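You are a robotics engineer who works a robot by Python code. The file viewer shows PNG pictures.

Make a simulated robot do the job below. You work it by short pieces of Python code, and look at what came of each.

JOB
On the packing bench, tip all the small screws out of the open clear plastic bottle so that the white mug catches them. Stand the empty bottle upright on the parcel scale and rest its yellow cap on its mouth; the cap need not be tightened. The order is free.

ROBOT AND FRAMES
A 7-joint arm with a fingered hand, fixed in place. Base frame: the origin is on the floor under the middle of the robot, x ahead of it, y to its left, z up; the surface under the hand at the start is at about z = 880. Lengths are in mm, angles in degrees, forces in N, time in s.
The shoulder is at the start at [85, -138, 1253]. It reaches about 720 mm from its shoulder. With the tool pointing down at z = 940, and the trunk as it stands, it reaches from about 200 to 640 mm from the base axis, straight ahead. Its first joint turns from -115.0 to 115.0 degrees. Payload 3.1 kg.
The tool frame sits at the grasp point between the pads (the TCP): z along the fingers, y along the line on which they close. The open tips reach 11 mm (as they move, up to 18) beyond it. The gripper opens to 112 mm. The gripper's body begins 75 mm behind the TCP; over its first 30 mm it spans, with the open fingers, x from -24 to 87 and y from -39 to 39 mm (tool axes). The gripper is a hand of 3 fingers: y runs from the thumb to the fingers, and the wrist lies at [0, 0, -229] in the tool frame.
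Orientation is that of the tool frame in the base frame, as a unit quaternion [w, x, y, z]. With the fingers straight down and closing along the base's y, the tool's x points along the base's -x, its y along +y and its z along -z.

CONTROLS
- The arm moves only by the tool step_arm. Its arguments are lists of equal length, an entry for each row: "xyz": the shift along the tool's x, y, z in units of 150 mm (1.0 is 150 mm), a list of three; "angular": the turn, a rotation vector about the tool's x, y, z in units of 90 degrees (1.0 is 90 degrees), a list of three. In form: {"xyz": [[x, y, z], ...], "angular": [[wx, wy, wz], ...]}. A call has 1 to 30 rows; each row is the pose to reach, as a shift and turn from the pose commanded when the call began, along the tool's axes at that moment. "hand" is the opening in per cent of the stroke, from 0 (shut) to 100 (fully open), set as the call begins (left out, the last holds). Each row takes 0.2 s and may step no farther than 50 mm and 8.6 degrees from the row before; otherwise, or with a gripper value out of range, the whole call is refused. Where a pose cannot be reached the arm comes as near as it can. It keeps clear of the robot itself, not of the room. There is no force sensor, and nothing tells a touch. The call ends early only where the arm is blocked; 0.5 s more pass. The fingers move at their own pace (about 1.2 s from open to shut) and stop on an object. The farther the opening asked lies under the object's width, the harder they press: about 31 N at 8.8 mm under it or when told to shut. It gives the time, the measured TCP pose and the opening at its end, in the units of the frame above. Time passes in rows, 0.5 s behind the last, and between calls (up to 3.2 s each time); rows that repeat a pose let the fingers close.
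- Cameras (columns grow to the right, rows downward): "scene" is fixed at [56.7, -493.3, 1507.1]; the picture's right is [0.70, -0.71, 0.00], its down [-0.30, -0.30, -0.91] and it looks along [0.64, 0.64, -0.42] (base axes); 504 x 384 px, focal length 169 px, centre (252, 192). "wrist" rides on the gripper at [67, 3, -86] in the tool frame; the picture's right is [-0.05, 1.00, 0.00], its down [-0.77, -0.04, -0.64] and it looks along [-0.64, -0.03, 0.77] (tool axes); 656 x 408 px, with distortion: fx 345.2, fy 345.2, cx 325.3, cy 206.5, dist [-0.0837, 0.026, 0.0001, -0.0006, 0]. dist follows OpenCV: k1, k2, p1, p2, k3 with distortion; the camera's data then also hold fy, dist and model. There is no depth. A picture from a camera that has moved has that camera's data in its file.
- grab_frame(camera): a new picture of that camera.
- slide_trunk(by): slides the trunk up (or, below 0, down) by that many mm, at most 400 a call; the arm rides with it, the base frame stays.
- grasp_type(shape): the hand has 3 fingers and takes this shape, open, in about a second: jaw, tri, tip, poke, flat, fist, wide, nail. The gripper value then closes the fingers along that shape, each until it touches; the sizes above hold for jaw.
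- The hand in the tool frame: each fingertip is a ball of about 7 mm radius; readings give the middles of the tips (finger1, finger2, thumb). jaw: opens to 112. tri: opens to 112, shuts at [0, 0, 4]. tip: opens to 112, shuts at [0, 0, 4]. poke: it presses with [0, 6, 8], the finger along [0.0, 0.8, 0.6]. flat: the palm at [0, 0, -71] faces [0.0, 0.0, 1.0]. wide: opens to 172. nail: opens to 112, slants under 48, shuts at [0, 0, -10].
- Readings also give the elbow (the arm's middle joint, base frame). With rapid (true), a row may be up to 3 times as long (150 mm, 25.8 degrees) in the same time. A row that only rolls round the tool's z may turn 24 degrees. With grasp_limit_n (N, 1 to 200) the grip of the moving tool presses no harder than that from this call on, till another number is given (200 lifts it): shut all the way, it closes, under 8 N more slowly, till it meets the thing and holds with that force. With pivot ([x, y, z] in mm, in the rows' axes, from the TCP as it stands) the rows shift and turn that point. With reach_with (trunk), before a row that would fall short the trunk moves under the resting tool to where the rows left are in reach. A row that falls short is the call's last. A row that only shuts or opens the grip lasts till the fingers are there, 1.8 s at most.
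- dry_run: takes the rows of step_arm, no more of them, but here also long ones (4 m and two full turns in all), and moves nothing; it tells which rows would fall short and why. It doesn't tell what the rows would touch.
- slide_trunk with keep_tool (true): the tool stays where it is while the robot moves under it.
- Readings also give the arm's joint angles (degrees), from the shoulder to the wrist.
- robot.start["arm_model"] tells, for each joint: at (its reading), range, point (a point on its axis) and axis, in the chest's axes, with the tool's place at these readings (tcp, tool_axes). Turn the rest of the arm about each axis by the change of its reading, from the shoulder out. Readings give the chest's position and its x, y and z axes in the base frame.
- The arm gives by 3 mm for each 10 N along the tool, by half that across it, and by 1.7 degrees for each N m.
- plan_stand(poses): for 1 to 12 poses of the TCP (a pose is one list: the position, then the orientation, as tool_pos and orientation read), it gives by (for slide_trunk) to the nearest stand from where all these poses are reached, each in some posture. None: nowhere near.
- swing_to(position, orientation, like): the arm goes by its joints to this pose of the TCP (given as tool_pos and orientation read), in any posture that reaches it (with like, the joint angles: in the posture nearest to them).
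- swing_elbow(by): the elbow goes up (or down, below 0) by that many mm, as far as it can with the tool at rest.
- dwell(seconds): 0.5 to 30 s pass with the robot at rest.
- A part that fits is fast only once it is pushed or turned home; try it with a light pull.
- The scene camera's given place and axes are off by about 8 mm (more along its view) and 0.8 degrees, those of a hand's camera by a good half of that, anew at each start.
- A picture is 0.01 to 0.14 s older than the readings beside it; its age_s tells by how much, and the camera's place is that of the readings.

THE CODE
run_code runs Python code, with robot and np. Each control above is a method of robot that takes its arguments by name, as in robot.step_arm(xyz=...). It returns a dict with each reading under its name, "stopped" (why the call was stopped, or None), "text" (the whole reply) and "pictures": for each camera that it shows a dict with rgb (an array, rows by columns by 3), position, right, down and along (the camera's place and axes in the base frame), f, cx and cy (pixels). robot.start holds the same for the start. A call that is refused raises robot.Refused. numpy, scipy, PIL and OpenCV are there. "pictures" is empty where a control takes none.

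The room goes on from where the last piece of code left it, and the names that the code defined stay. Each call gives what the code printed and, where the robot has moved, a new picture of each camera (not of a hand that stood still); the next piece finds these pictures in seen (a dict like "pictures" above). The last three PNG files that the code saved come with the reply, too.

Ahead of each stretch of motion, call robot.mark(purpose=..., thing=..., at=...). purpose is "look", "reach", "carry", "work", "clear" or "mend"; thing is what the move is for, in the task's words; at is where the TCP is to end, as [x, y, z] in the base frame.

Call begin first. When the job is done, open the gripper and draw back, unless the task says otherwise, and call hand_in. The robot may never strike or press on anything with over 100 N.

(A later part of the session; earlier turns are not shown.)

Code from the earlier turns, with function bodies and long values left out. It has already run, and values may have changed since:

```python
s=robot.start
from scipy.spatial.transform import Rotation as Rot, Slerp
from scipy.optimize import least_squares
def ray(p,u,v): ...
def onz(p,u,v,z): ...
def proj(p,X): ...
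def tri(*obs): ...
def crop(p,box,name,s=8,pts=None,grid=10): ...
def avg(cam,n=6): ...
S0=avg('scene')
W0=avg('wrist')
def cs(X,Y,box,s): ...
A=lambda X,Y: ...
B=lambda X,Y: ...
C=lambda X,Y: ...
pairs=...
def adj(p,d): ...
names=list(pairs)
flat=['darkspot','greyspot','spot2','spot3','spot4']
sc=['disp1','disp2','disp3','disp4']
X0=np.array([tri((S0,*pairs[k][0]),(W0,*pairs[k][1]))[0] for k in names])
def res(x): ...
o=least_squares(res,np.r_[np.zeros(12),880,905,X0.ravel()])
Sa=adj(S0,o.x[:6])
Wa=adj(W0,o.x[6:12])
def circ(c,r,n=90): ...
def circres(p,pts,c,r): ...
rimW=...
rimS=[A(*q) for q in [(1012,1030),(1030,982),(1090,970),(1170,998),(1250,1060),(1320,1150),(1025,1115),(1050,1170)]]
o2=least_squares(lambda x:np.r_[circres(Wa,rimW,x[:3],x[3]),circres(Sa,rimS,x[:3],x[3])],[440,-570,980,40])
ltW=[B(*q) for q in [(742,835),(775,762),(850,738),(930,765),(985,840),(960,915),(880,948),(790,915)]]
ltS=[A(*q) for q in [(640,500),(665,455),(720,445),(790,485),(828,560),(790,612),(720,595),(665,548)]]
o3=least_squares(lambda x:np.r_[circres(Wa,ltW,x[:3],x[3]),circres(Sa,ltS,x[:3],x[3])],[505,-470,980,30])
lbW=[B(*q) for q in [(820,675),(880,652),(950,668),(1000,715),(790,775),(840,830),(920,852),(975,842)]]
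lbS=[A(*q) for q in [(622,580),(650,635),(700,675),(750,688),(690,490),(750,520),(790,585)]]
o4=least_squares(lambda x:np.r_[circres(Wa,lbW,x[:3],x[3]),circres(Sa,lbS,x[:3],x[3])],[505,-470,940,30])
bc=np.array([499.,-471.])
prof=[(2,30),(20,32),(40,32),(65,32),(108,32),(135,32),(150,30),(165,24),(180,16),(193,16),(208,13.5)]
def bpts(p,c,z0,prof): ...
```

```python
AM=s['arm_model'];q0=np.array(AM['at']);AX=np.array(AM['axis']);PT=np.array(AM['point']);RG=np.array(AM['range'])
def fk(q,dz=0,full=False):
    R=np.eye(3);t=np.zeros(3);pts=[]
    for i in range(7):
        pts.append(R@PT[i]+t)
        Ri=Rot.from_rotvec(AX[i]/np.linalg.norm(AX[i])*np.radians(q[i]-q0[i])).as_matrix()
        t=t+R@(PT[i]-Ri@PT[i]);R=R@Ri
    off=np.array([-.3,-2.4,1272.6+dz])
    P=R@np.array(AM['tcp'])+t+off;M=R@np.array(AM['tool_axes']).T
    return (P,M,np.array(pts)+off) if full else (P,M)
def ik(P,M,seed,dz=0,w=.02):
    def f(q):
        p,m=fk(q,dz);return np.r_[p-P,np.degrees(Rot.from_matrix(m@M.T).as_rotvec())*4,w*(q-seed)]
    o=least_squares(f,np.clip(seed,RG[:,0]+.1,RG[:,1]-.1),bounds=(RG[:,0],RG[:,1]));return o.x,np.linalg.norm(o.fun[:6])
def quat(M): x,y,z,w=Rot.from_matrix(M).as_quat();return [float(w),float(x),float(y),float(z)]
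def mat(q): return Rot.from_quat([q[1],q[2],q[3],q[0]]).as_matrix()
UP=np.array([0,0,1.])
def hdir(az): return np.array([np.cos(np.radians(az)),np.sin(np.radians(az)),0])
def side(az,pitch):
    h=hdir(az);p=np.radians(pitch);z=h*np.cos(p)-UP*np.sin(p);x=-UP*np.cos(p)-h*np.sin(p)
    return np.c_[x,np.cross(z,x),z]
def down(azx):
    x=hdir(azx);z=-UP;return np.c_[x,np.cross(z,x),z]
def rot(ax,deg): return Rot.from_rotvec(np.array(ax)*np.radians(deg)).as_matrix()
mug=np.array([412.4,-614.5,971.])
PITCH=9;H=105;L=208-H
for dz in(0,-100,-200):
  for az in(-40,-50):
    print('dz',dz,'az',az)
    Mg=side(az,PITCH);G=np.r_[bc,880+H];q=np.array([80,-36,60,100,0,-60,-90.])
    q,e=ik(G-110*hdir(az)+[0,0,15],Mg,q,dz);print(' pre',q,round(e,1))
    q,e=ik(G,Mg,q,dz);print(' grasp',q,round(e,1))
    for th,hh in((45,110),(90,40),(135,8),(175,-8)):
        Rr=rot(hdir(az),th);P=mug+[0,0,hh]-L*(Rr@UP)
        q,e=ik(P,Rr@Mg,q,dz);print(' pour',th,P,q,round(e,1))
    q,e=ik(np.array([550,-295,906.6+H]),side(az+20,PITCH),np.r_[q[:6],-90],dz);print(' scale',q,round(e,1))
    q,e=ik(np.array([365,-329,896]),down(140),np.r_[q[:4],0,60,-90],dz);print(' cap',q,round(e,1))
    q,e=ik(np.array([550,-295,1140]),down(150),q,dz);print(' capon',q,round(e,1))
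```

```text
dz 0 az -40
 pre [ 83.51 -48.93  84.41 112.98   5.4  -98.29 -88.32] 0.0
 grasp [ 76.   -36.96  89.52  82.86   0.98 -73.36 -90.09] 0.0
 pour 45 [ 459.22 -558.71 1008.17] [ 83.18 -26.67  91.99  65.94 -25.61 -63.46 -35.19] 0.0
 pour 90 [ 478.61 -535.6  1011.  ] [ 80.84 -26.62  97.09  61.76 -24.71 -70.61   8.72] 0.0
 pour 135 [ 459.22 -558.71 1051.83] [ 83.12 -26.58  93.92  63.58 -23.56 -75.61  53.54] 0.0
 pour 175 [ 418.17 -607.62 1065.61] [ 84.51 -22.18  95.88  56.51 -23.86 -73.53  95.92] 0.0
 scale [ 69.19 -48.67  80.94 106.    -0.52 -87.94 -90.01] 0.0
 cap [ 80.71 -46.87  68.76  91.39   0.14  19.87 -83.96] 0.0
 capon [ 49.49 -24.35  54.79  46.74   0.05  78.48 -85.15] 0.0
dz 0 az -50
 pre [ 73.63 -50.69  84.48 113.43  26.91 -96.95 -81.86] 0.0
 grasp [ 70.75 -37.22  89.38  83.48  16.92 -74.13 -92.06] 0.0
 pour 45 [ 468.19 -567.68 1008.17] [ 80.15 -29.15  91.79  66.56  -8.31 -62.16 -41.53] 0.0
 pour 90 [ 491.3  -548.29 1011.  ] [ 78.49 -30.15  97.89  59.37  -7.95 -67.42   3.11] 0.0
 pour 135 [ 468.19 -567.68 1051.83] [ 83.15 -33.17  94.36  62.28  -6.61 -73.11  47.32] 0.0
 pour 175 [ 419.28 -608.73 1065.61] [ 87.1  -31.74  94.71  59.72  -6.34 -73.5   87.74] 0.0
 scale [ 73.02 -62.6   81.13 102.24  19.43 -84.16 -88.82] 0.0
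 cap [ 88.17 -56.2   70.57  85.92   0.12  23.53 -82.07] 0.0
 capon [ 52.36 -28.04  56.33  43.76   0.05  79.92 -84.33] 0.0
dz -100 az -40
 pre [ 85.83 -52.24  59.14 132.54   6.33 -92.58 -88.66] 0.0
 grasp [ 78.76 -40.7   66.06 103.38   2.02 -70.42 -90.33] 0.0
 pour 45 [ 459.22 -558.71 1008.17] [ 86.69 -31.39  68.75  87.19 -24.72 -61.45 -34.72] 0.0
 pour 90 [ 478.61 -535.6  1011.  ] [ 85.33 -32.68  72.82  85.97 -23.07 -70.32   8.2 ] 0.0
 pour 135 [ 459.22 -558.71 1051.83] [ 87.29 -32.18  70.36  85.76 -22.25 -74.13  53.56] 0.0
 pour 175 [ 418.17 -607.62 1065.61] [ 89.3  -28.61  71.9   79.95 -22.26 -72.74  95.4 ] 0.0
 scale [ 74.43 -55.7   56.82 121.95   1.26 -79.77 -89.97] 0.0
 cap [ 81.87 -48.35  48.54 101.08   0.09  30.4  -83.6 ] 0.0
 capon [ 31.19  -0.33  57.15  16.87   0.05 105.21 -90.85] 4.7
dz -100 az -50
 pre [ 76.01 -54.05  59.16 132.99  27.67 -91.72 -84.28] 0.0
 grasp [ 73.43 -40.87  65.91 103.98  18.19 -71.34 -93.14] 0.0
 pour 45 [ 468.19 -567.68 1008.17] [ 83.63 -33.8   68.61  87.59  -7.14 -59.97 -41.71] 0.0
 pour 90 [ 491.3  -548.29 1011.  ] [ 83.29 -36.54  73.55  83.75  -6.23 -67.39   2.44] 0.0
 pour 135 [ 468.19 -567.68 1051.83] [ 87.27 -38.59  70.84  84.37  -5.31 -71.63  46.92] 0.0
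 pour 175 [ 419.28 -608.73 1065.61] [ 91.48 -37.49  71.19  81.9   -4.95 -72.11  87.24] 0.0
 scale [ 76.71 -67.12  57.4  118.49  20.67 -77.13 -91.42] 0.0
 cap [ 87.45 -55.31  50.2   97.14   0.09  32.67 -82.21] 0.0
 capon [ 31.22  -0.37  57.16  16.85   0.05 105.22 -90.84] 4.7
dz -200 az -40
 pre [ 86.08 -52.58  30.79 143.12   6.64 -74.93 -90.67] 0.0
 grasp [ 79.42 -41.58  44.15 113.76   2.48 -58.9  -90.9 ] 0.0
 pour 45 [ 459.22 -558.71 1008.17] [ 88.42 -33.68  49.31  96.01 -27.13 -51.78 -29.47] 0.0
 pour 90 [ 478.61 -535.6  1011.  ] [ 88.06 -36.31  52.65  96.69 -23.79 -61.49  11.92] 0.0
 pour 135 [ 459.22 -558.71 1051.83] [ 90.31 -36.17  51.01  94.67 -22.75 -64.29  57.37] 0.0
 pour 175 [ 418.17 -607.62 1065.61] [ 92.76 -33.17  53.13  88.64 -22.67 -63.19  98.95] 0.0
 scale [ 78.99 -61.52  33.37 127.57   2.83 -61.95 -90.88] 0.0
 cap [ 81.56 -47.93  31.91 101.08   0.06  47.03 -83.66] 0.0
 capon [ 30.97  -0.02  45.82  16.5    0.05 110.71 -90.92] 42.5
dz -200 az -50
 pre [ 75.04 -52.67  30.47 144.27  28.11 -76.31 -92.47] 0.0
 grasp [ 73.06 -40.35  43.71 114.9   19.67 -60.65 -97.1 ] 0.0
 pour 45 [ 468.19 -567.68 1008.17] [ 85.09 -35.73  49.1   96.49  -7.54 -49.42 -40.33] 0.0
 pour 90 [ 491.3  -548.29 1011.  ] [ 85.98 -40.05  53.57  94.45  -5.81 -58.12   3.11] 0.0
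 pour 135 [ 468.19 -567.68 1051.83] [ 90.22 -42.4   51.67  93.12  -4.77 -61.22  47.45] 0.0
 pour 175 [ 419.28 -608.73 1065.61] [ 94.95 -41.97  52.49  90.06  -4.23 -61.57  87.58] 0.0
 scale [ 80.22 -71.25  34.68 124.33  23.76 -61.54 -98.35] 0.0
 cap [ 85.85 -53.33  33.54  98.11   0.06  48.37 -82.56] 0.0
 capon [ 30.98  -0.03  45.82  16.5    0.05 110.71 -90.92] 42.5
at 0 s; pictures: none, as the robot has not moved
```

```python
from scipy.interpolate import CubicSpline, PchipInterpolator
from scipy.spatial.transform import RotationSpline
CP=np.array(s['tool_pos'],float);CM=mat(s['orientation']);LAST=s
def rows(poses,P0=None,M0=None):
    P0=CP if P0 is None else P0;M0=CM if M0 is None else M0
    xyz=[(M0.T@(P-P0)/150).tolist() for P,M in poses]
    ang=[(np.degrees(Rot.from_matrix(M0.T@M).as_rotvec())/90).tolist() for P,M in poses]
    return dict(xyz=xyz,angular=ang)
def path(wps,v=35,w=7,start=None,ease=.25,n=None):
    """smooth path through waypoints; v mm and w deg per row at most"""
    wps=[start or (CP,CM)]+list(wps)
    Ps=np.array([p for p,m in wps],float);Rs=Rot.from_matrix(np.array([m for p,m in wps]))
    d=[max(np.linalg.norm(Ps[i+1]-Ps[i])/v,np.degrees((Rs[i].inv()*Rs[i+1]).magnitude())/w,1e-3) for i in range(len(Ps)-1)]
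    T=np.r_[0,np.cumsum(d)];fp=PchipInterpolator(T,Ps)
    rv=(Rs[0].inv()*Rs).as_rotvec();fr=PchipInterpolator(T,rv)
    tt=np.linspace(0,T[-1],600);pp=fp(tt);rr=Rs[0]*Rot.from_rotvec(fr(tt))
    ds=np.maximum(np.linalg.norm(np.diff(pp,axis=0),axis=1)/v,np.degrees((rr[:-1].inv()*rr[1:]).magnitude())/w)+1e-9
    S=np.r_[0,np.cumsum(ds)];n=n or max(2,int(np.ceil(S[-1]/(1-ease))))
    u=np.linspace(0,1,2001);vel=np.minimum(1,np.minimum(u,1-u)/max(ease,1e-6));c=np.r_[0,np.cumsum((vel[1:]+vel[:-1])/2)];c/=c[-1]
    ts=np.interp(np.interp(np.arange(1,n+1)/n,u,c)*S[-1],S,tt)
    return [(fp(t),(Rs[0]*Rot.from_rotvec(fr(t))).as_matrix()) for t in ts]
def show(r):
    print({k:r.get(k) for k in('t','stopped','tool_pos','orientation','grip_width','fingertips','joint angles','chest position')})
def go(poses,**kw):
    global CP,CM,LAST
    r=robot.step_arm(**rows(poses),**kw);CP,CM=np.array(poses[-1][0],float),poses[-1][1];LAST=r;show(r)
    print('err',np.array(r['tool_pos'])-CP,np.degrees(Rot.from_matrix(mat(r['orientation'])@CM.T).as_rotvec()))
    if r['stopped']: print(r['text'])
    return r
AZ=-43;h=hdir(AZ);Mg=side(AZ,PITCH);G=np.r_[bc,880+H]
MID=(G-165*h+[0,0,150],side(AZ,60))
p1=path([MID],v=35,w=7.5)
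p2=path([(G-105*h+[0,0,30],side(AZ,22)),(G-55*h+[0,0,4],side(AZ,PITCH+1)),(G,Mg)],v=25,w=7,start=MID)
print(len(p1),len(p2),MID[0])
print(robot.dry_run(**rows(p1+p2))['text'] if len(p1+p2)<=30 else robot.dry_run(**rows((p1+p2)[1::2]))['text'])
q=q0.copy()
for P,M in p1+p2:
    q,e=ik(P,M,q,0,.05);print(P,q,round(e,1),'camlow',round((P+M@[90,0,-95])[2]))
```

```text
10 14 [ 378.33 -358.47 1135.  ]
every row is in reach
fingertips at the last pose, as now bent (base frame): [[544.0, -426.0, 974.0], [546.0, -428.0, 994.0], [459.0, -518.0, 984.0]]
[ 278.83 -319.96 1339.5 ] [  79.97  -36.72    1.87   81.1     0.42   96.22 -131.97] 0.0 camlow 1433
[ 287.   -323.12 1322.69] [  80.53  -37.55    0.78   86.78    1.18   89.3  -128.37] 0.0 camlow 1413
[ 299.95 -328.13 1296.08] [  81.08  -38.65   -0.4    95.2     2.11   78.3  -122.83] 0.0 camlow 1379
[ 313.58 -333.41 1268.06] [  81.24  -39.55   -0.87  103.37    2.71   66.53 -117.  ] 0.0 camlow 1344
[ 327.21 -338.69 1240.05] [  80.91  -40.14   -0.43  110.87    2.89   54.48 -110.94] 0.0 camlow 1308
[ 340.84 -343.96 1212.04] [  79.97  -40.25    1.05  117.67    2.44   42.09 -104.35] 0.0 camlow 1272
[ 354.47 -349.24 1184.02] [ 78.02 -39.3    3.65 123.81   0.82  29.33 -96.67] 0.0 camlow 1236
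[ 367.42 -354.25 1157.41] [ 73.78 -35.24   6.95 129.4   -3.09  16.78 -87.54] 0.0 camlow 1201
[ 375.6  -357.42 1140.6 ] [ 67.56 -27.43   9.12 133.39  -7.3    8.37 -81.36] 0.1 camlow 1180
[ 378.33 -358.47 1135.  ] [ 64.47 -23.24   9.9  134.79  -8.92   5.42 -79.56] 0.0 camlow 1172
[ 378.61 -358.74 1131.63] [ 62.98 -20.93  10.18 136.31  -9.75   2.65 -79.42] 0.0 camlow 1167
[ 379.73 -359.78 1121.57] [ 59.1  -14.71  11.76 140.22  -8.17  -5.75 -83.  ] 0.1 camlow 1151
[ 382.44 -362.31 1105.02] [ 57.61 -12.18  16.82 144.49  -4.59 -19.76 -87.56] 0.0 camlow 1123
[ 387.79 -367.3  1083.34] [ 59.08 -14.55  26.85 147.    -1.78 -38.65 -89.67] 0.1 camlow 1087
[ 395.32 -374.31 1061.95] [ 59.64 -15.46  39.3  146.14  -1.13 -56.83 -90.08] 0.0 camlow 1051
[ 404.72 -383.08 1042.  ] [ 60.13 -16.31  51.89 141.76  -0.76 -71.61 -90.16] 0.0 camlow 1016
[ 415.81 -393.43 1023.75] [ 60.41 -16.8   63.39 134.51  -0.57 -82.42 -90.15] 0.0 camlow 983
[ 428.61 -405.36 1007.74] [ 60.43 -16.87  73.51 124.95  -0.54 -89.6  -90.14] 0.0 camlow 953
[ 443.48 -419.23  995.56] [ 60.17 -16.49  81.47 114.17  -0.67 -92.62 -90.14] 0.0 camlow 929
[ 460.05 -434.67  988.77] [ 59.68 -15.77  85.59 104.96  -0.9  -90.57 -90.12] 0.0 camlow 917
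[ 476.7  -450.2   986.32] [ 59.1  -14.96  86.84  98.13  -1.13 -85.62 -90.06] 0.0 camlow 913
[ 489.08 -461.75  985.27] [ 58.63 -14.32  87.73  93.02  -1.31 -81.65 -89.97] 0.0 camlow 911
[ 496.52 -468.69  985.02] [ 58.33 -13.93  88.23  89.94  -1.42 -79.14 -89.91] 0.0 camlow 911
[ 499. -471.  985.] [ 58.23 -13.79  88.4   88.91  -1.46 -78.28 -89.89] 0.0 camlow 911
at 0 s; pictures: scene, wrist
```

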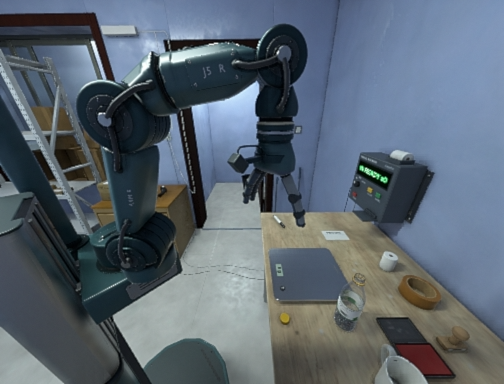

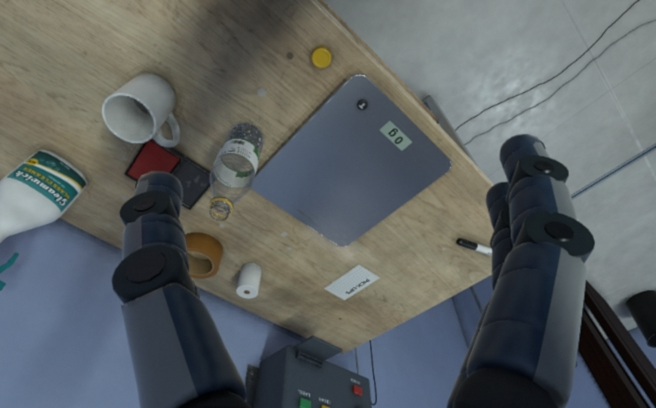

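```python
MID=(G-140*h+[0,0,155],side(AZ,60))
robot.mark(purpose='reach',thing='clear plastic bottle',at=G.tolist())
r=go(path([MID],v=35,w=7.5))
W1=avg('wrist');S1=avg('scene')
print({k:v for k,v in W1.items() if k!='rgb'})
crop(W1,(0,0,656,408),'a.png',3,bpts(W1,bc,880,prof),grid=50)
```

```text
{'t': 3.0, 'stopped': None, 'tool_pos': [395.2, -374.9, 1139.1], 'orientation': [0.239, 0.351, 0.9, -0.095], 'grip_width': 112.1, 'fingertips': [[9.9, 61.7, 5.0], [-9.7, 62.0, 5.1], [-0.1, -63.0, 4.3]], 'joint angles': [67.7, -27.8, 14.2, 126.7, -10.3, 9.4, -77.5], 'chest position': [0.6, -0.8, 1273.0]}
err [-1.41  0.62 -0.9 ] [-0.01  0.26  0.34]
{'position': array([ 325.2, -303.6, 1180.4]), 'right': array([0.71, 0.71, 0.02]), 'down': array([ 0.24, -0.26,  0.93]), 'along': array([ 0.67, -0.66, -0.36]), 'f': 345.2, 'cx': 325.3, 'cy': 206.5, 'fy': 345.2, 'dist': array([-0.08,  0.03,  0.  , -0.  ,  0.  ]), 'model': 'radial', 'age_s': 0.074}
at 3 s; pictures: scene, wrist, a.png
```

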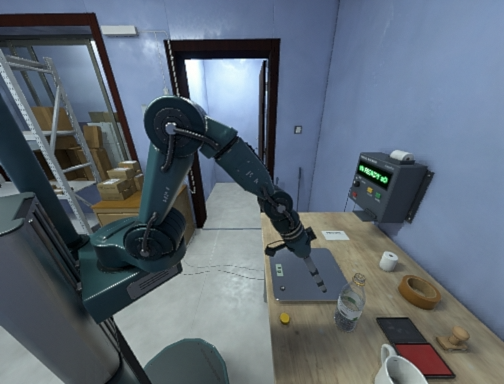

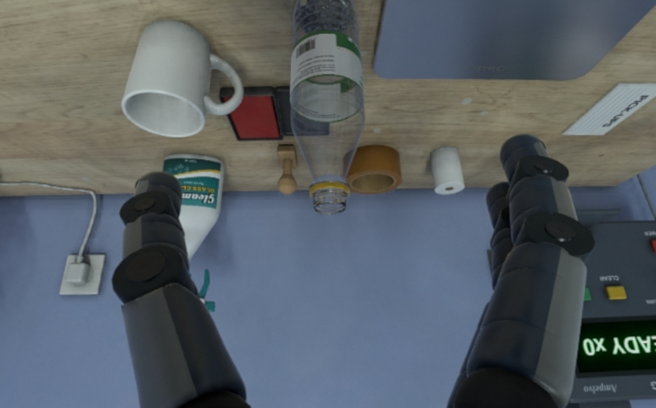

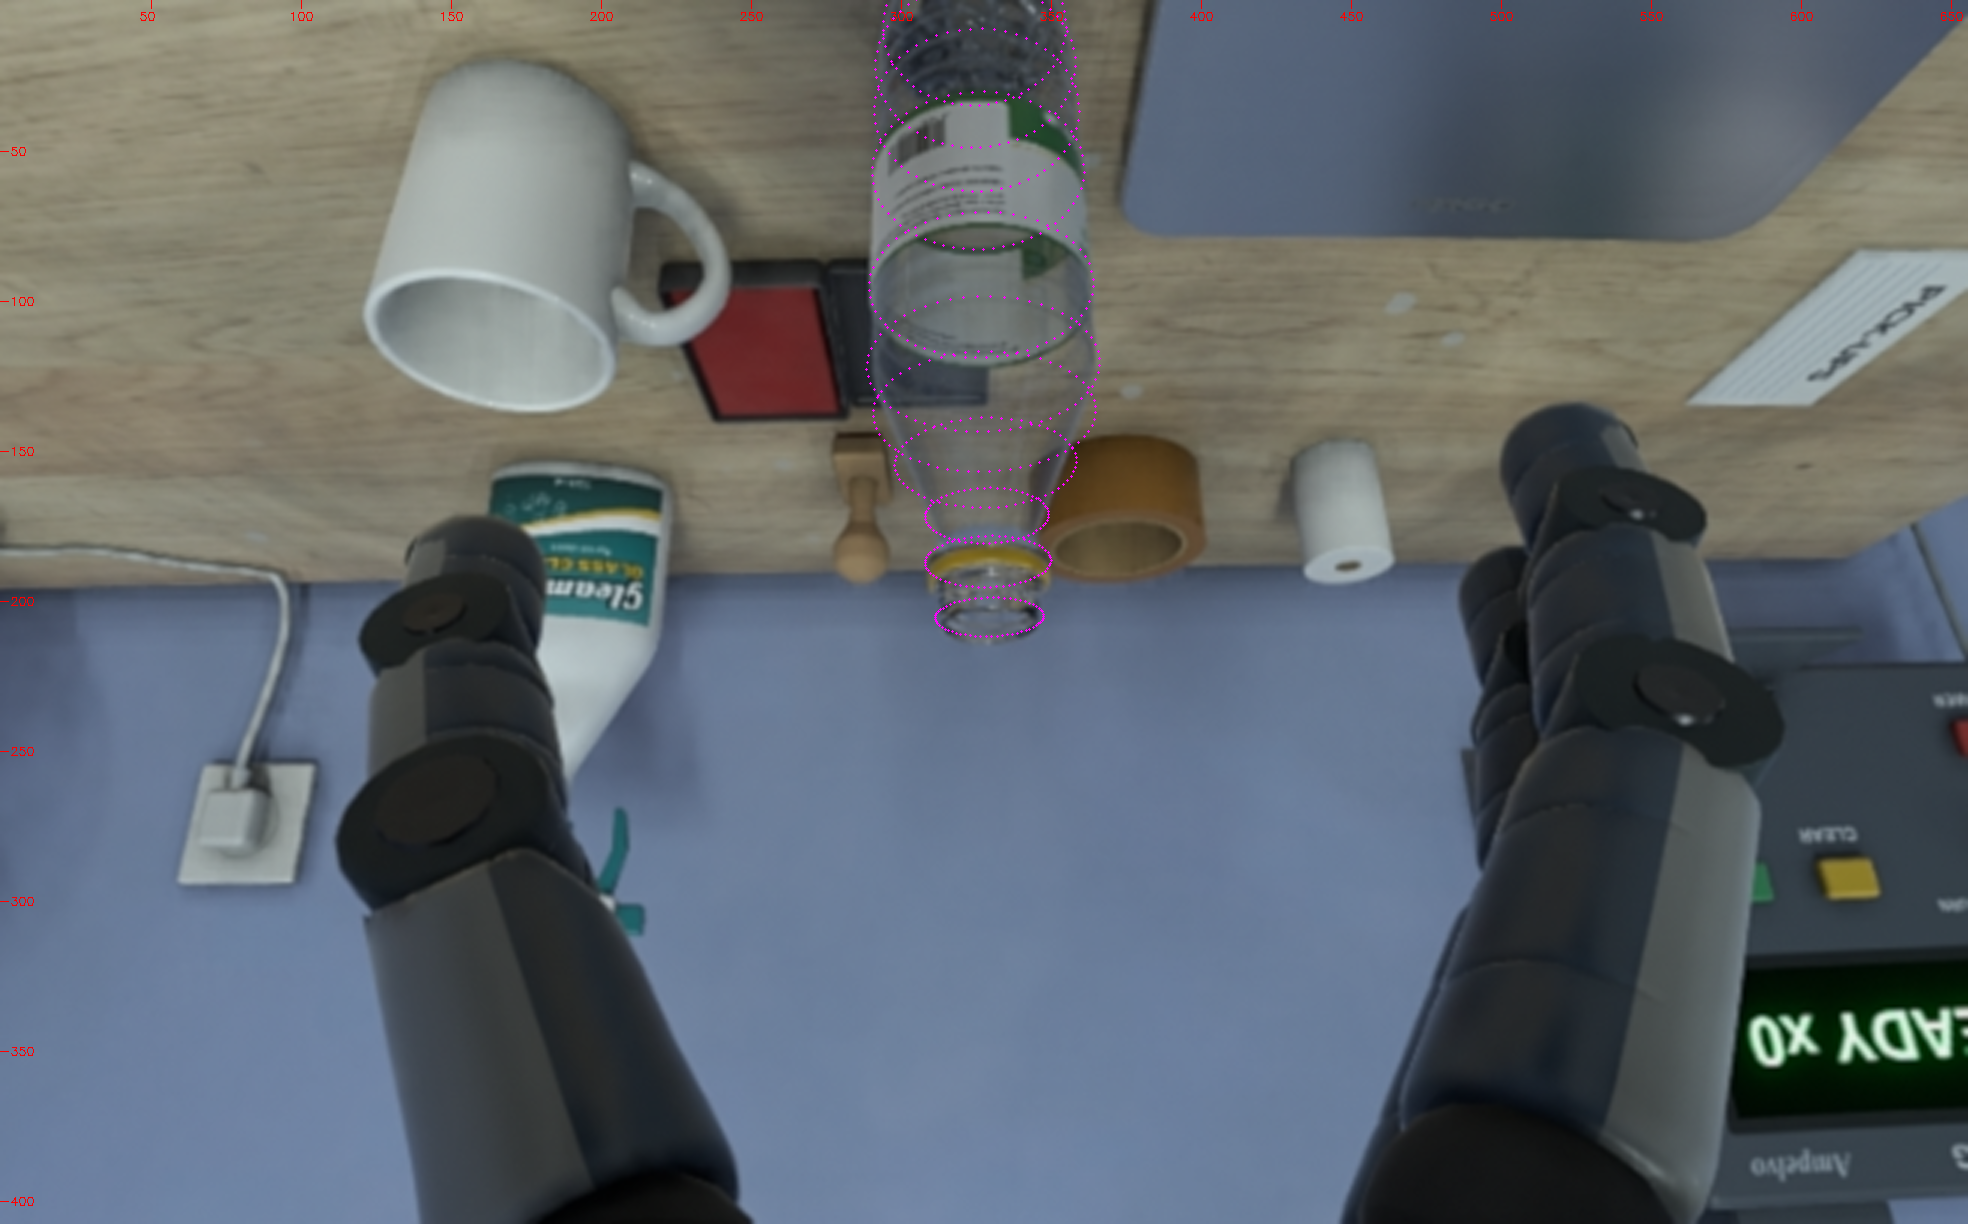

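```python
crop(W1,(110,10,260,150),'a.png',8)
crop(W1,(275,10,405,225),'b.png',6)
crop(W1,(360,40,656,200),'c.png',6)
```

```text
at 3 s; pictures: a.png, b.png, c.png
```

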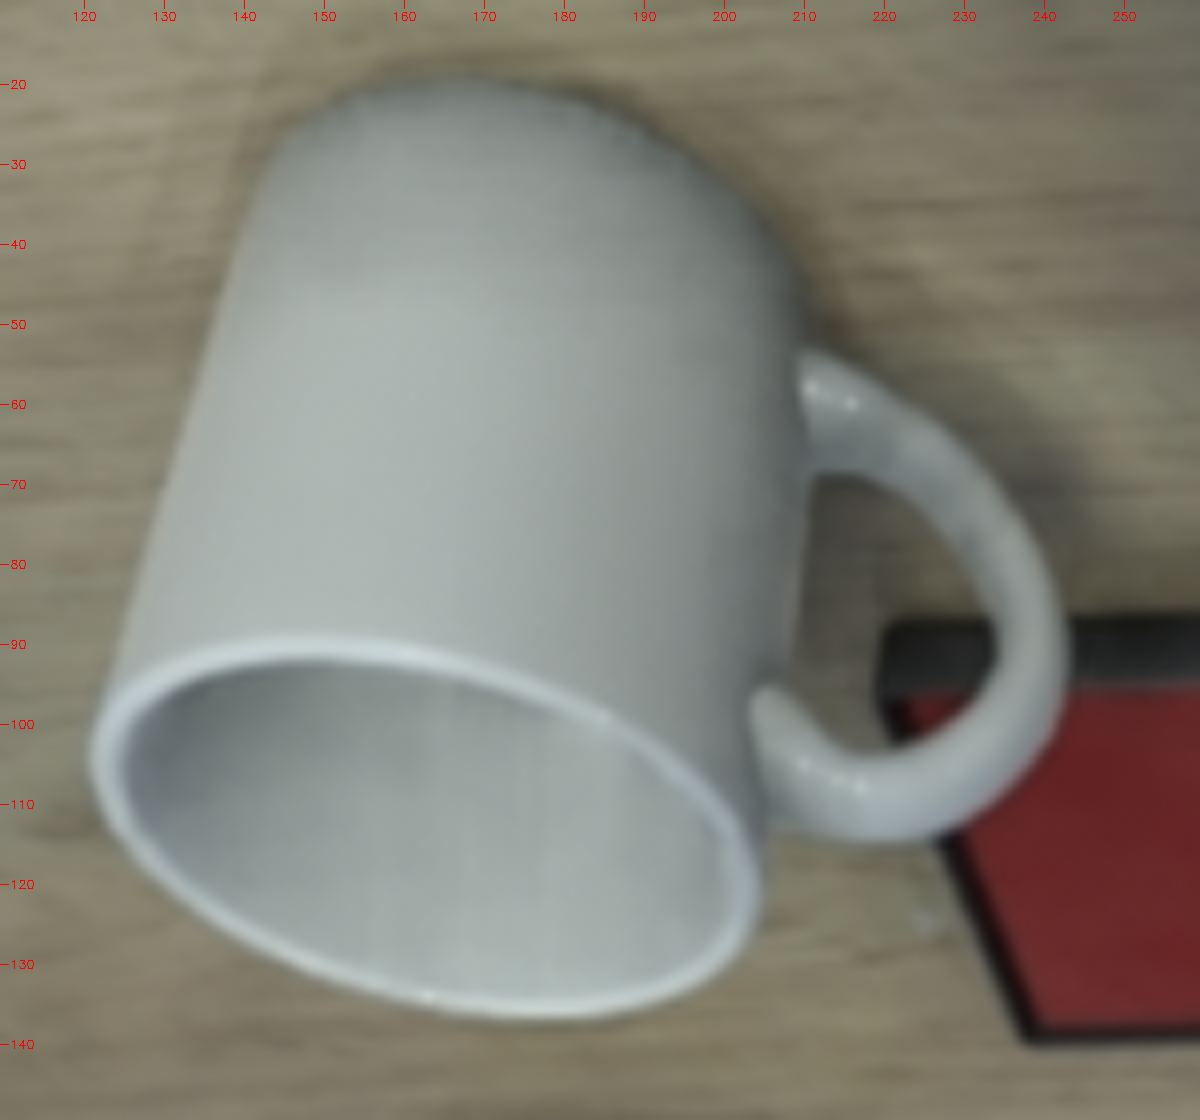

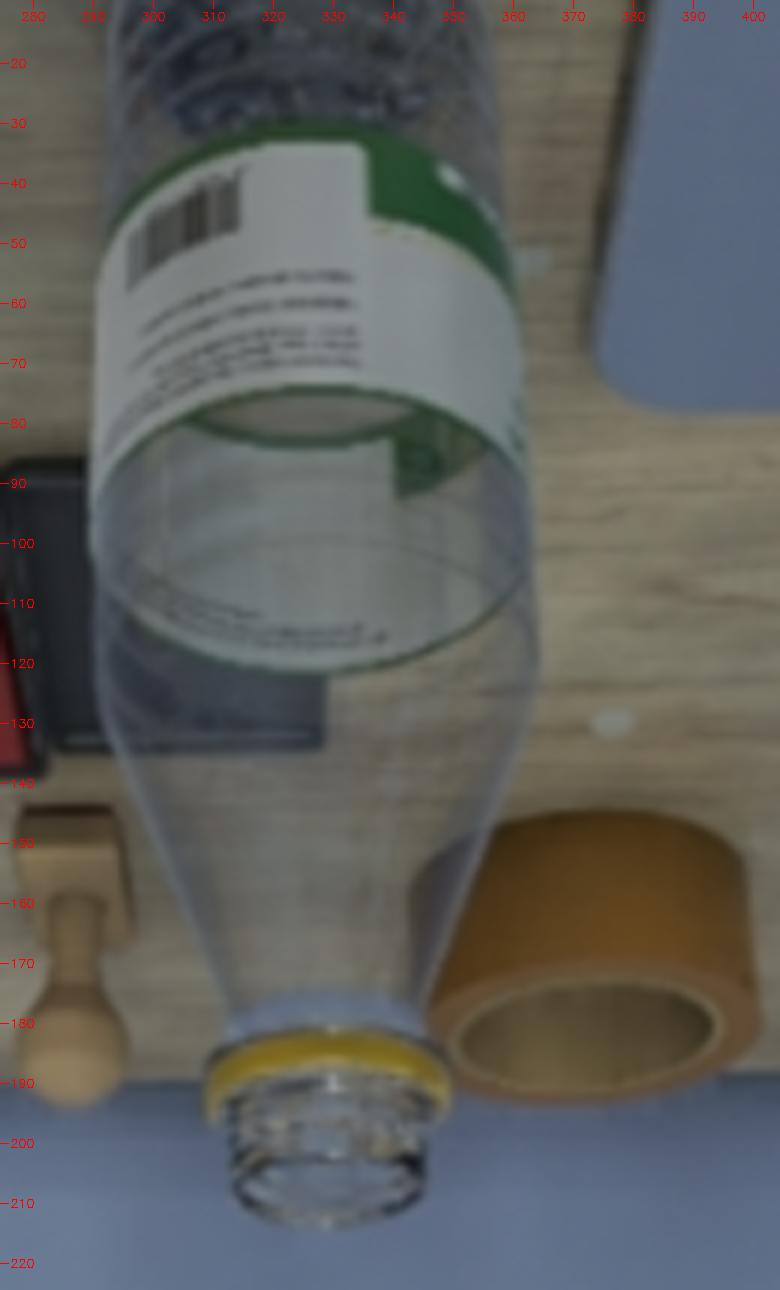

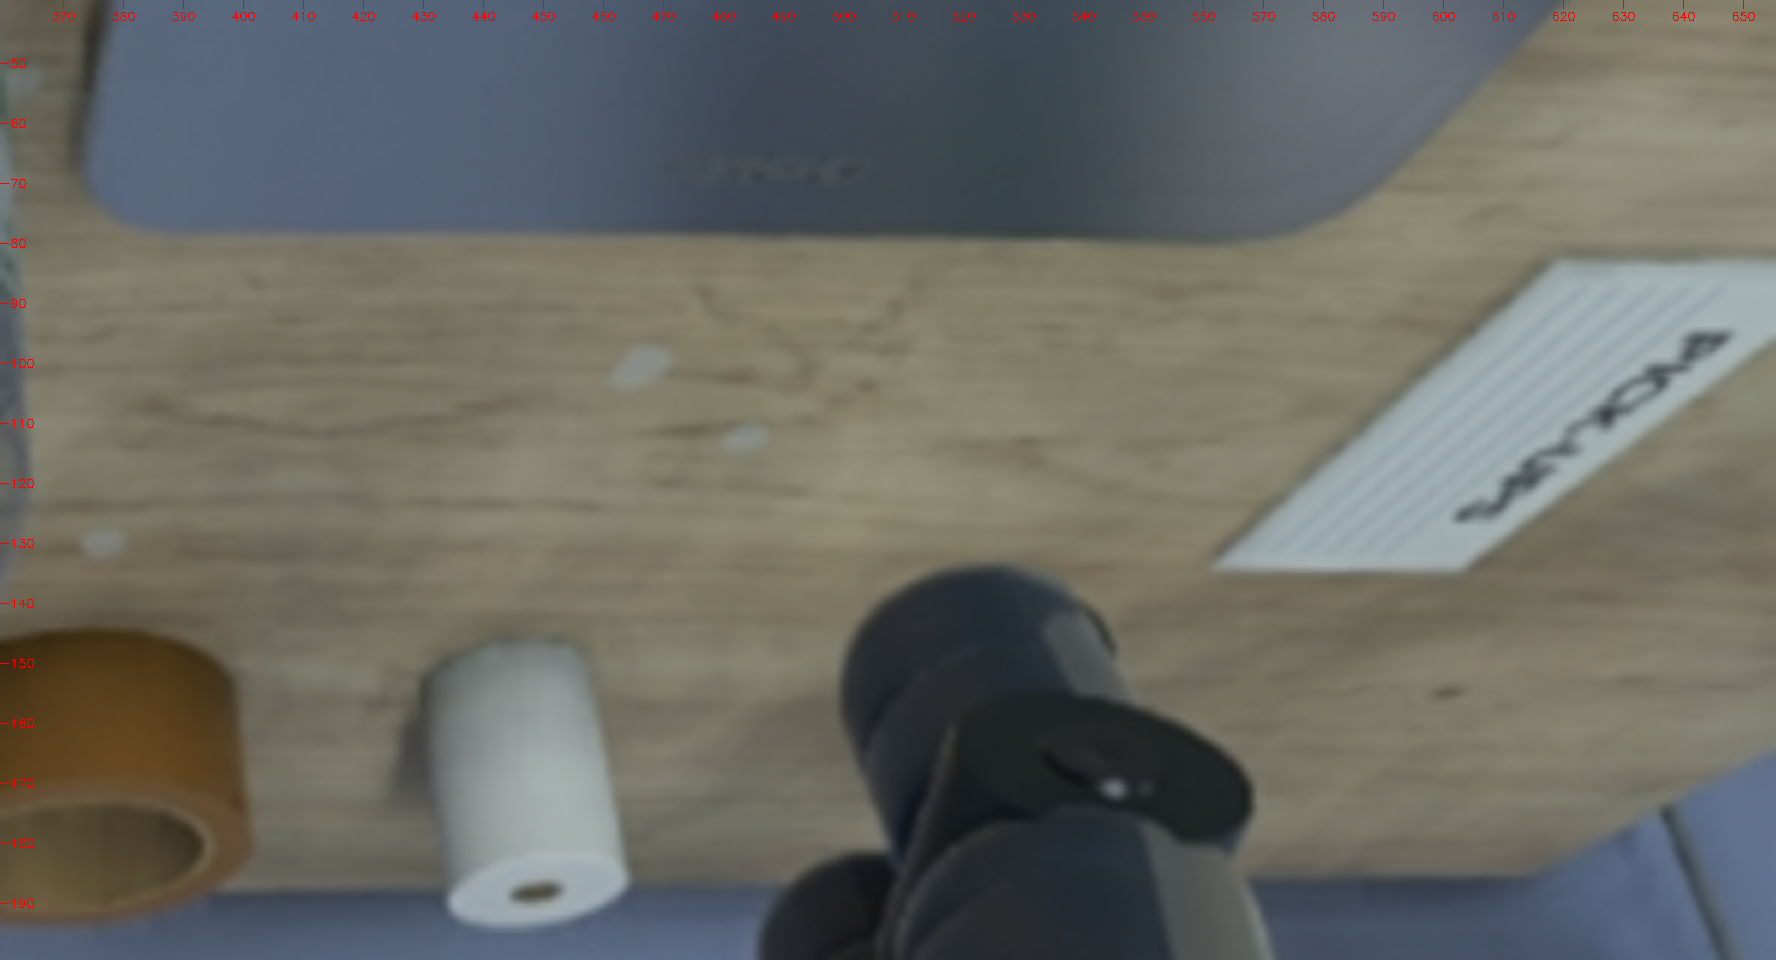

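```python
A1=lambda X,Y:cs(X,Y,(110,10),8);B1=lambda X,Y:cs(X,Y,(275,10),6);C1=lambda X,Y:cs(X,Y,(360,40),6)
views={'S':S0,'W0':W0,'W1':W1}
obs={k:{'S':a,'W0':b} for k,(a,b) in pairs.items() if k not in('ring','mouth','padcorner','red')}
obs['spot2']['W1']=C1(641,367);obs['spot3']['W1']=C1(746,438);obs['spot4']['W1']=C1(103,543);obs['roll']['W1']=C1(536,892)
F3=lambda X,Y:cs(X,Y,(0,0),3)
obs['card1']={'W0':F3(974,864),'W1':C1(1209,569),'S':F3(978,719)}
obs['card2']={'W0':F3(1033,900),'W1':C1(1465,571),'S':F3(1049,719)}
obs['card3']={'W0':F3(1078,795),'W1':C1(1556,260),'S':F3(964,692)}
obs['knot']={'W0':F3(1020,956),'W1':C1(1447,692)}
flat=['darkspot','greyspot','spot2','spot3','spot4','knot']
circs={'mug':([412.4,-614.5,971,38],{'W0':rimW,'S':rimS,'W1':[A1(*q) for q in[(106,765),(150,690),(240,655),(340,647),(480,672),(610,720),(710,800),(742,885),(700,970),(560,1008),(430,996),(270,940),(150,850)]]}),
'ltop':([499,-471,988,32],{'W0':ltW,'S':ltS,'W1':[B1(*q) for q in[(93,530),(130,452),(200,408),(310,390),(420,406),(500,465),(490,610),(410,657),(310,673),(200,650),(130,600)]]}),
'mouth':([499,-471,1088,12],{'W0':[B(*q) for q in[(721,1090),(740,1128),(780,1141),(820,1120),(833,1085)]],'S':[A(*q) for q in[(757,325),(785,306),(822,320),(843,355)]],'W1':[B1(*q) for q in[(234,1185),(270,1213),(328,1222),(385,1212),(423,1183),(328,1157)]]})}
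lines={'far':{'W0':[C(*q) for q in[(120,985),(300,1108),(520,1258)]],'W1':[C1(*q) for q in[(250,232),(700,235),(1150,240)]],'S':[A(*q) for q in[(575,150),(640,268),(690,360)]]},
'right':{'W0':[C(*q) for q in[(600,350),(400,558),(200,765)]],'W1':[B1(655,10),B1(628,150),B1(603,290)]}}
def wadj(p,d,e=None):
    Rc=np.c_[p['right'],p['down'],p['along']];q=adj(p,np.r_[Rc@d[:3],Rc@d[3:6]])
    return q if e is None else adj(q,e)
def bundle():
    names=list(obs);vw=[v for v in views if v!='S'];cn=list(circs)
    X0=np.array([tri(*[(views[v],*uv) for v,uv in obs[k].items()])[0] for k in names])
    n1=14+6*len(vw);n2=n1+3*len(names);n3=n2+4*len(cn)
    def cams(x):
        c={'S':adj(views['S'],x[:6])}
        for i,v in enumerate(vw):c[v]=wadj(views[v],x[6:12],x[14+6*i:20+6*i])
        return c
    def res(x):
        c=cams(x);zt,zs=x[12:14];r=[x[:3]/5,x[3:6]/.5,x[6:9]/2.8,x[9:12]/.3,[(zt-880)/3]]
        r.append((x[14:n1].reshape(-1,6)/[.4,.4,.4,.1,.1,.1]).ravel())
        for k,P in zip(names,x[n1:n2].reshape(-1,3)):
            for v,uv in obs[k].items(): r.append((proj(c[v],P)[0]-uv)/.4)
            if k in flat:r.append([(P[2]-zt)/.2])
            if k in sc:r.append([(P[2]-zs)/.2])
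        for k,cc in zip(cn,x[n2:n3].reshape(-1,4)):
            for v,pts in circs[k][1].items(): r.append(circres(c[v],pts,cc[:3],cc[3])/(1.5 if v=='S' else 1))
        for k,l in zip(lines,x[n3:].reshape(-1,2)):
            for v,pts in lines[k].items(): r.append([(onz(c[v],*uv,zs)@hdir(l[0])-l[1])/(2.5 if v=='S' else 1.2) for uv in pts])
        return np.concatenate(r)
    o=least_squares(res,np.r_[np.zeros(12),880,906,np.zeros(6*len(vw)),X0.ravel(),np.ravel([circs[k][0] for k in cn]),[-45,755,45,74]],loss='soft_l1')
    x=o.x;sd=np.sqrt(np.diag(np.linalg.inv(o.jac.T@o.jac)))
    print('cost',o.cost,len(o.fun));print('scene',x[:6],'wrist',x[6:12],'sd',sd[6:12]);print('zt zs',x[12:14],sd[12:14]);print(x[14:n1].reshape(-1,6))
    pts=dict(zip(names,x[n1:n2].reshape(-1,3)));cc=dict(zip(cn,x[n2:n3].reshape(-1,4)))
    print('cap',pts['cap'],'T',pts['T']);print(cc,x[n3:])
    return x,cams(x),pts,cc
BX,cams,BP,BC=bundle()
```

```text
cost 153.94110563729697 201
scene [-2.77  1.03 -0.98 -0.    0.36 -0.25] wrist [-5.13  2.16 -3.35  0.02 -0.14  0.04] sd [2.65 2.19 2.93 0.2  0.24 0.18]
zt zs [879.11 902.52] [2.73 3.5 ]
[[ 0.04 -0.1  -0.02 -0.04  0.04 -0.02]
 [-0.03  0.09  0.05 -0.01 -0.05  0.02]]
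cap [ 363.03 -334.38  891.09] T [ 434.76 -272.7   905.43]
{'mug': array([ 409.03, -619.64,  973.29,   37.95]), 'ltop': array([ 496.07, -476.43,  991.2 ,   31.73]), 'mouth': array([ 495.7 , -475.45, 1091.75,   12.04])} [-45.71 760.53  44.58  74.15]
at 3 s; pictures: none, as the robot has not moved
```

```python
obs['card3']['S']=F3(978,719);obs['card1']['S']=F3(1049,719);obs['card2']['S']=F3(1031,692)
BX,cams,BP,BC=bundle()
for k in obs: print(k,BP[k],{v:np.round(proj(cams[v],BP[k])[0]-uv,1).tolist() for v,uv in obs[k].items()})
```

```text
cost 27.696395481079882 201
scene [-2.03  0.67 -0.72  0.05  0.42 -0.21] wrist [-4.83  1.8  -3.51 -0.02 -0.13  0.05] sd [2.6  2.1  2.92 0.2  0.24 0.18]
zt zs [879.19 902.56] [2.66 3.44]
[[ 0.04 -0.09 -0.02 -0.04  0.03 -0.02]
 [-0.03  0.09  0.04 -0.01 -0.04  0.02]]
cap [ 363.17 -333.94  890.95] T [ 434.95 -272.25  905.27]
{'mug': array([ 409.14, -619.3 ,  973.18,   37.96]), 'ltop': array([ 496.2 , -476.09,  991.09,   31.75]), 'mouth': array([ 495.88, -475.18, 1091.57,   12.06])} [-45.68 760.42  44.56  74.67]
darkspot [ 360.19 -383.21  879.19] {'S': [0.2, 0.2], 'W0': [0.2, -0.0]}
greyspot [ 416.36 -436.39  879.18] {'S': [-0.0, -0.1], 'W0': [-0.1, -0.0]}
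spot2 [ 741.41 -438.92  879.19] {'S': [0.0, 0.3], 'W0': [0.1, 0.0], 'W1': [0.0, 0.1]}
spot3 [ 787.32 -432.54  879.17] {'S': [-0.5, -0.6], 'W0': [0.1, -0.0], 'W1': [-0.2, 0.1]}
spot4 [ 709.31 -573.2   879.19] {'S': [0.2, -0.1], 'W0': [0.0, -0.1], 'W1': [0.0, -0.1]}
cap [ 363.17 -333.94  890.95] {'S': [0.0, -0.0], 'W0': [0.0, -0.0]}
T [ 434.95 -272.25  905.27] {'S': [-0.3, 0.1], 'W0': [-0.1, 0.1]}
disp1 [ 508.37 -182.82  902.56] {'S': [-0.1, 0.0], 'W0': [-0.0, 0.0]}
disp2 [ 525.5  -200.05  902.56] {'S': [-0.2, 0.1], 'W0': [-0.0, 0.1]}
disp3 [ 482.06 -242.36  902.56] {'S': [-0.2, 0.1], 'W0': [-0.0, 0.1]}
disp4 [ 465.59 -225.39  902.56] {'S': [0.3, -0.0], 'W0': [0.1, -0.1]}
roll [ 854.5  -533.97  949.5 ] {'S': [0.2, 0.2], 'W0': [0.1, -0.2], 'W1': [0.2, 0.1]}
card1 [ 930.72 -359.45  885.59] {'W0': [-0.7, 0.0], 'W1': [0.2, -0.0], 'S': [-0.1, -0.0]}
card2 [ 988.67 -306.53  884.08] {'W0': [0.5, 0.3], 'W1': [-0.3, -0.0], 'S': [-0.6, 0.1]}
card3 [ 850.55 -270.62  880.74] {'W0': [-0.4, -0.2], 'W1': [0.3, 0.0], 'S': [0.9, 0.1]}
knot [1084.8  -321.28  879.19] {'W0': [-0.0, 0.1], 'W1': [-0.0, -0.1]}
at 3 s; pictures: none, as the robot has not moved
```

```python
TP=np.array(LAST['tool_pos']);TM=mat(LAST['orientation'])
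Rc=TM.T@np.c_[W1['right'],W1['down'],W1['along']];pc=TM.T@(W1['position']-TP);print(pc,Rc)
WT=dict(W1);WT.update(position=pc,right=Rc[:,0],down=Rc[:,1],along=Rc[:,2])
def sph(p,c,r,n=60):
    d=np.array(c)-p['position'];D=np.linalg.norm(d);d/=D;a=np.cross(d,[1,0,.3]);a/=np.linalg.norm(a);b=np.cross(d,a)
    t=np.linspace(0,2*np.pi,n);return proj(p,np.array(c)-d*r*r/D+r*np.sqrt(1-r*r/D/D)*(np.outer(np.cos(t),a)+np.outer(np.sin(t),b)))
for nm,cam in(('a',WT),('b',wadj(WT,BX[6:12]))):
    pts=np.vstack([sph(cam,c,7) for c in LAST['fingertips']])
    crop(cam,(110,110,620,290),nm+'.png',4,pts)
```

```text
[ 66.04   4.86 -85.47] [[-0.05 -0.77 -0.63]
 [ 1.   -0.04 -0.03]
 [ 0.   -0.63  0.77]]
at 3 s; pictures: none, as the robot has not moved
```

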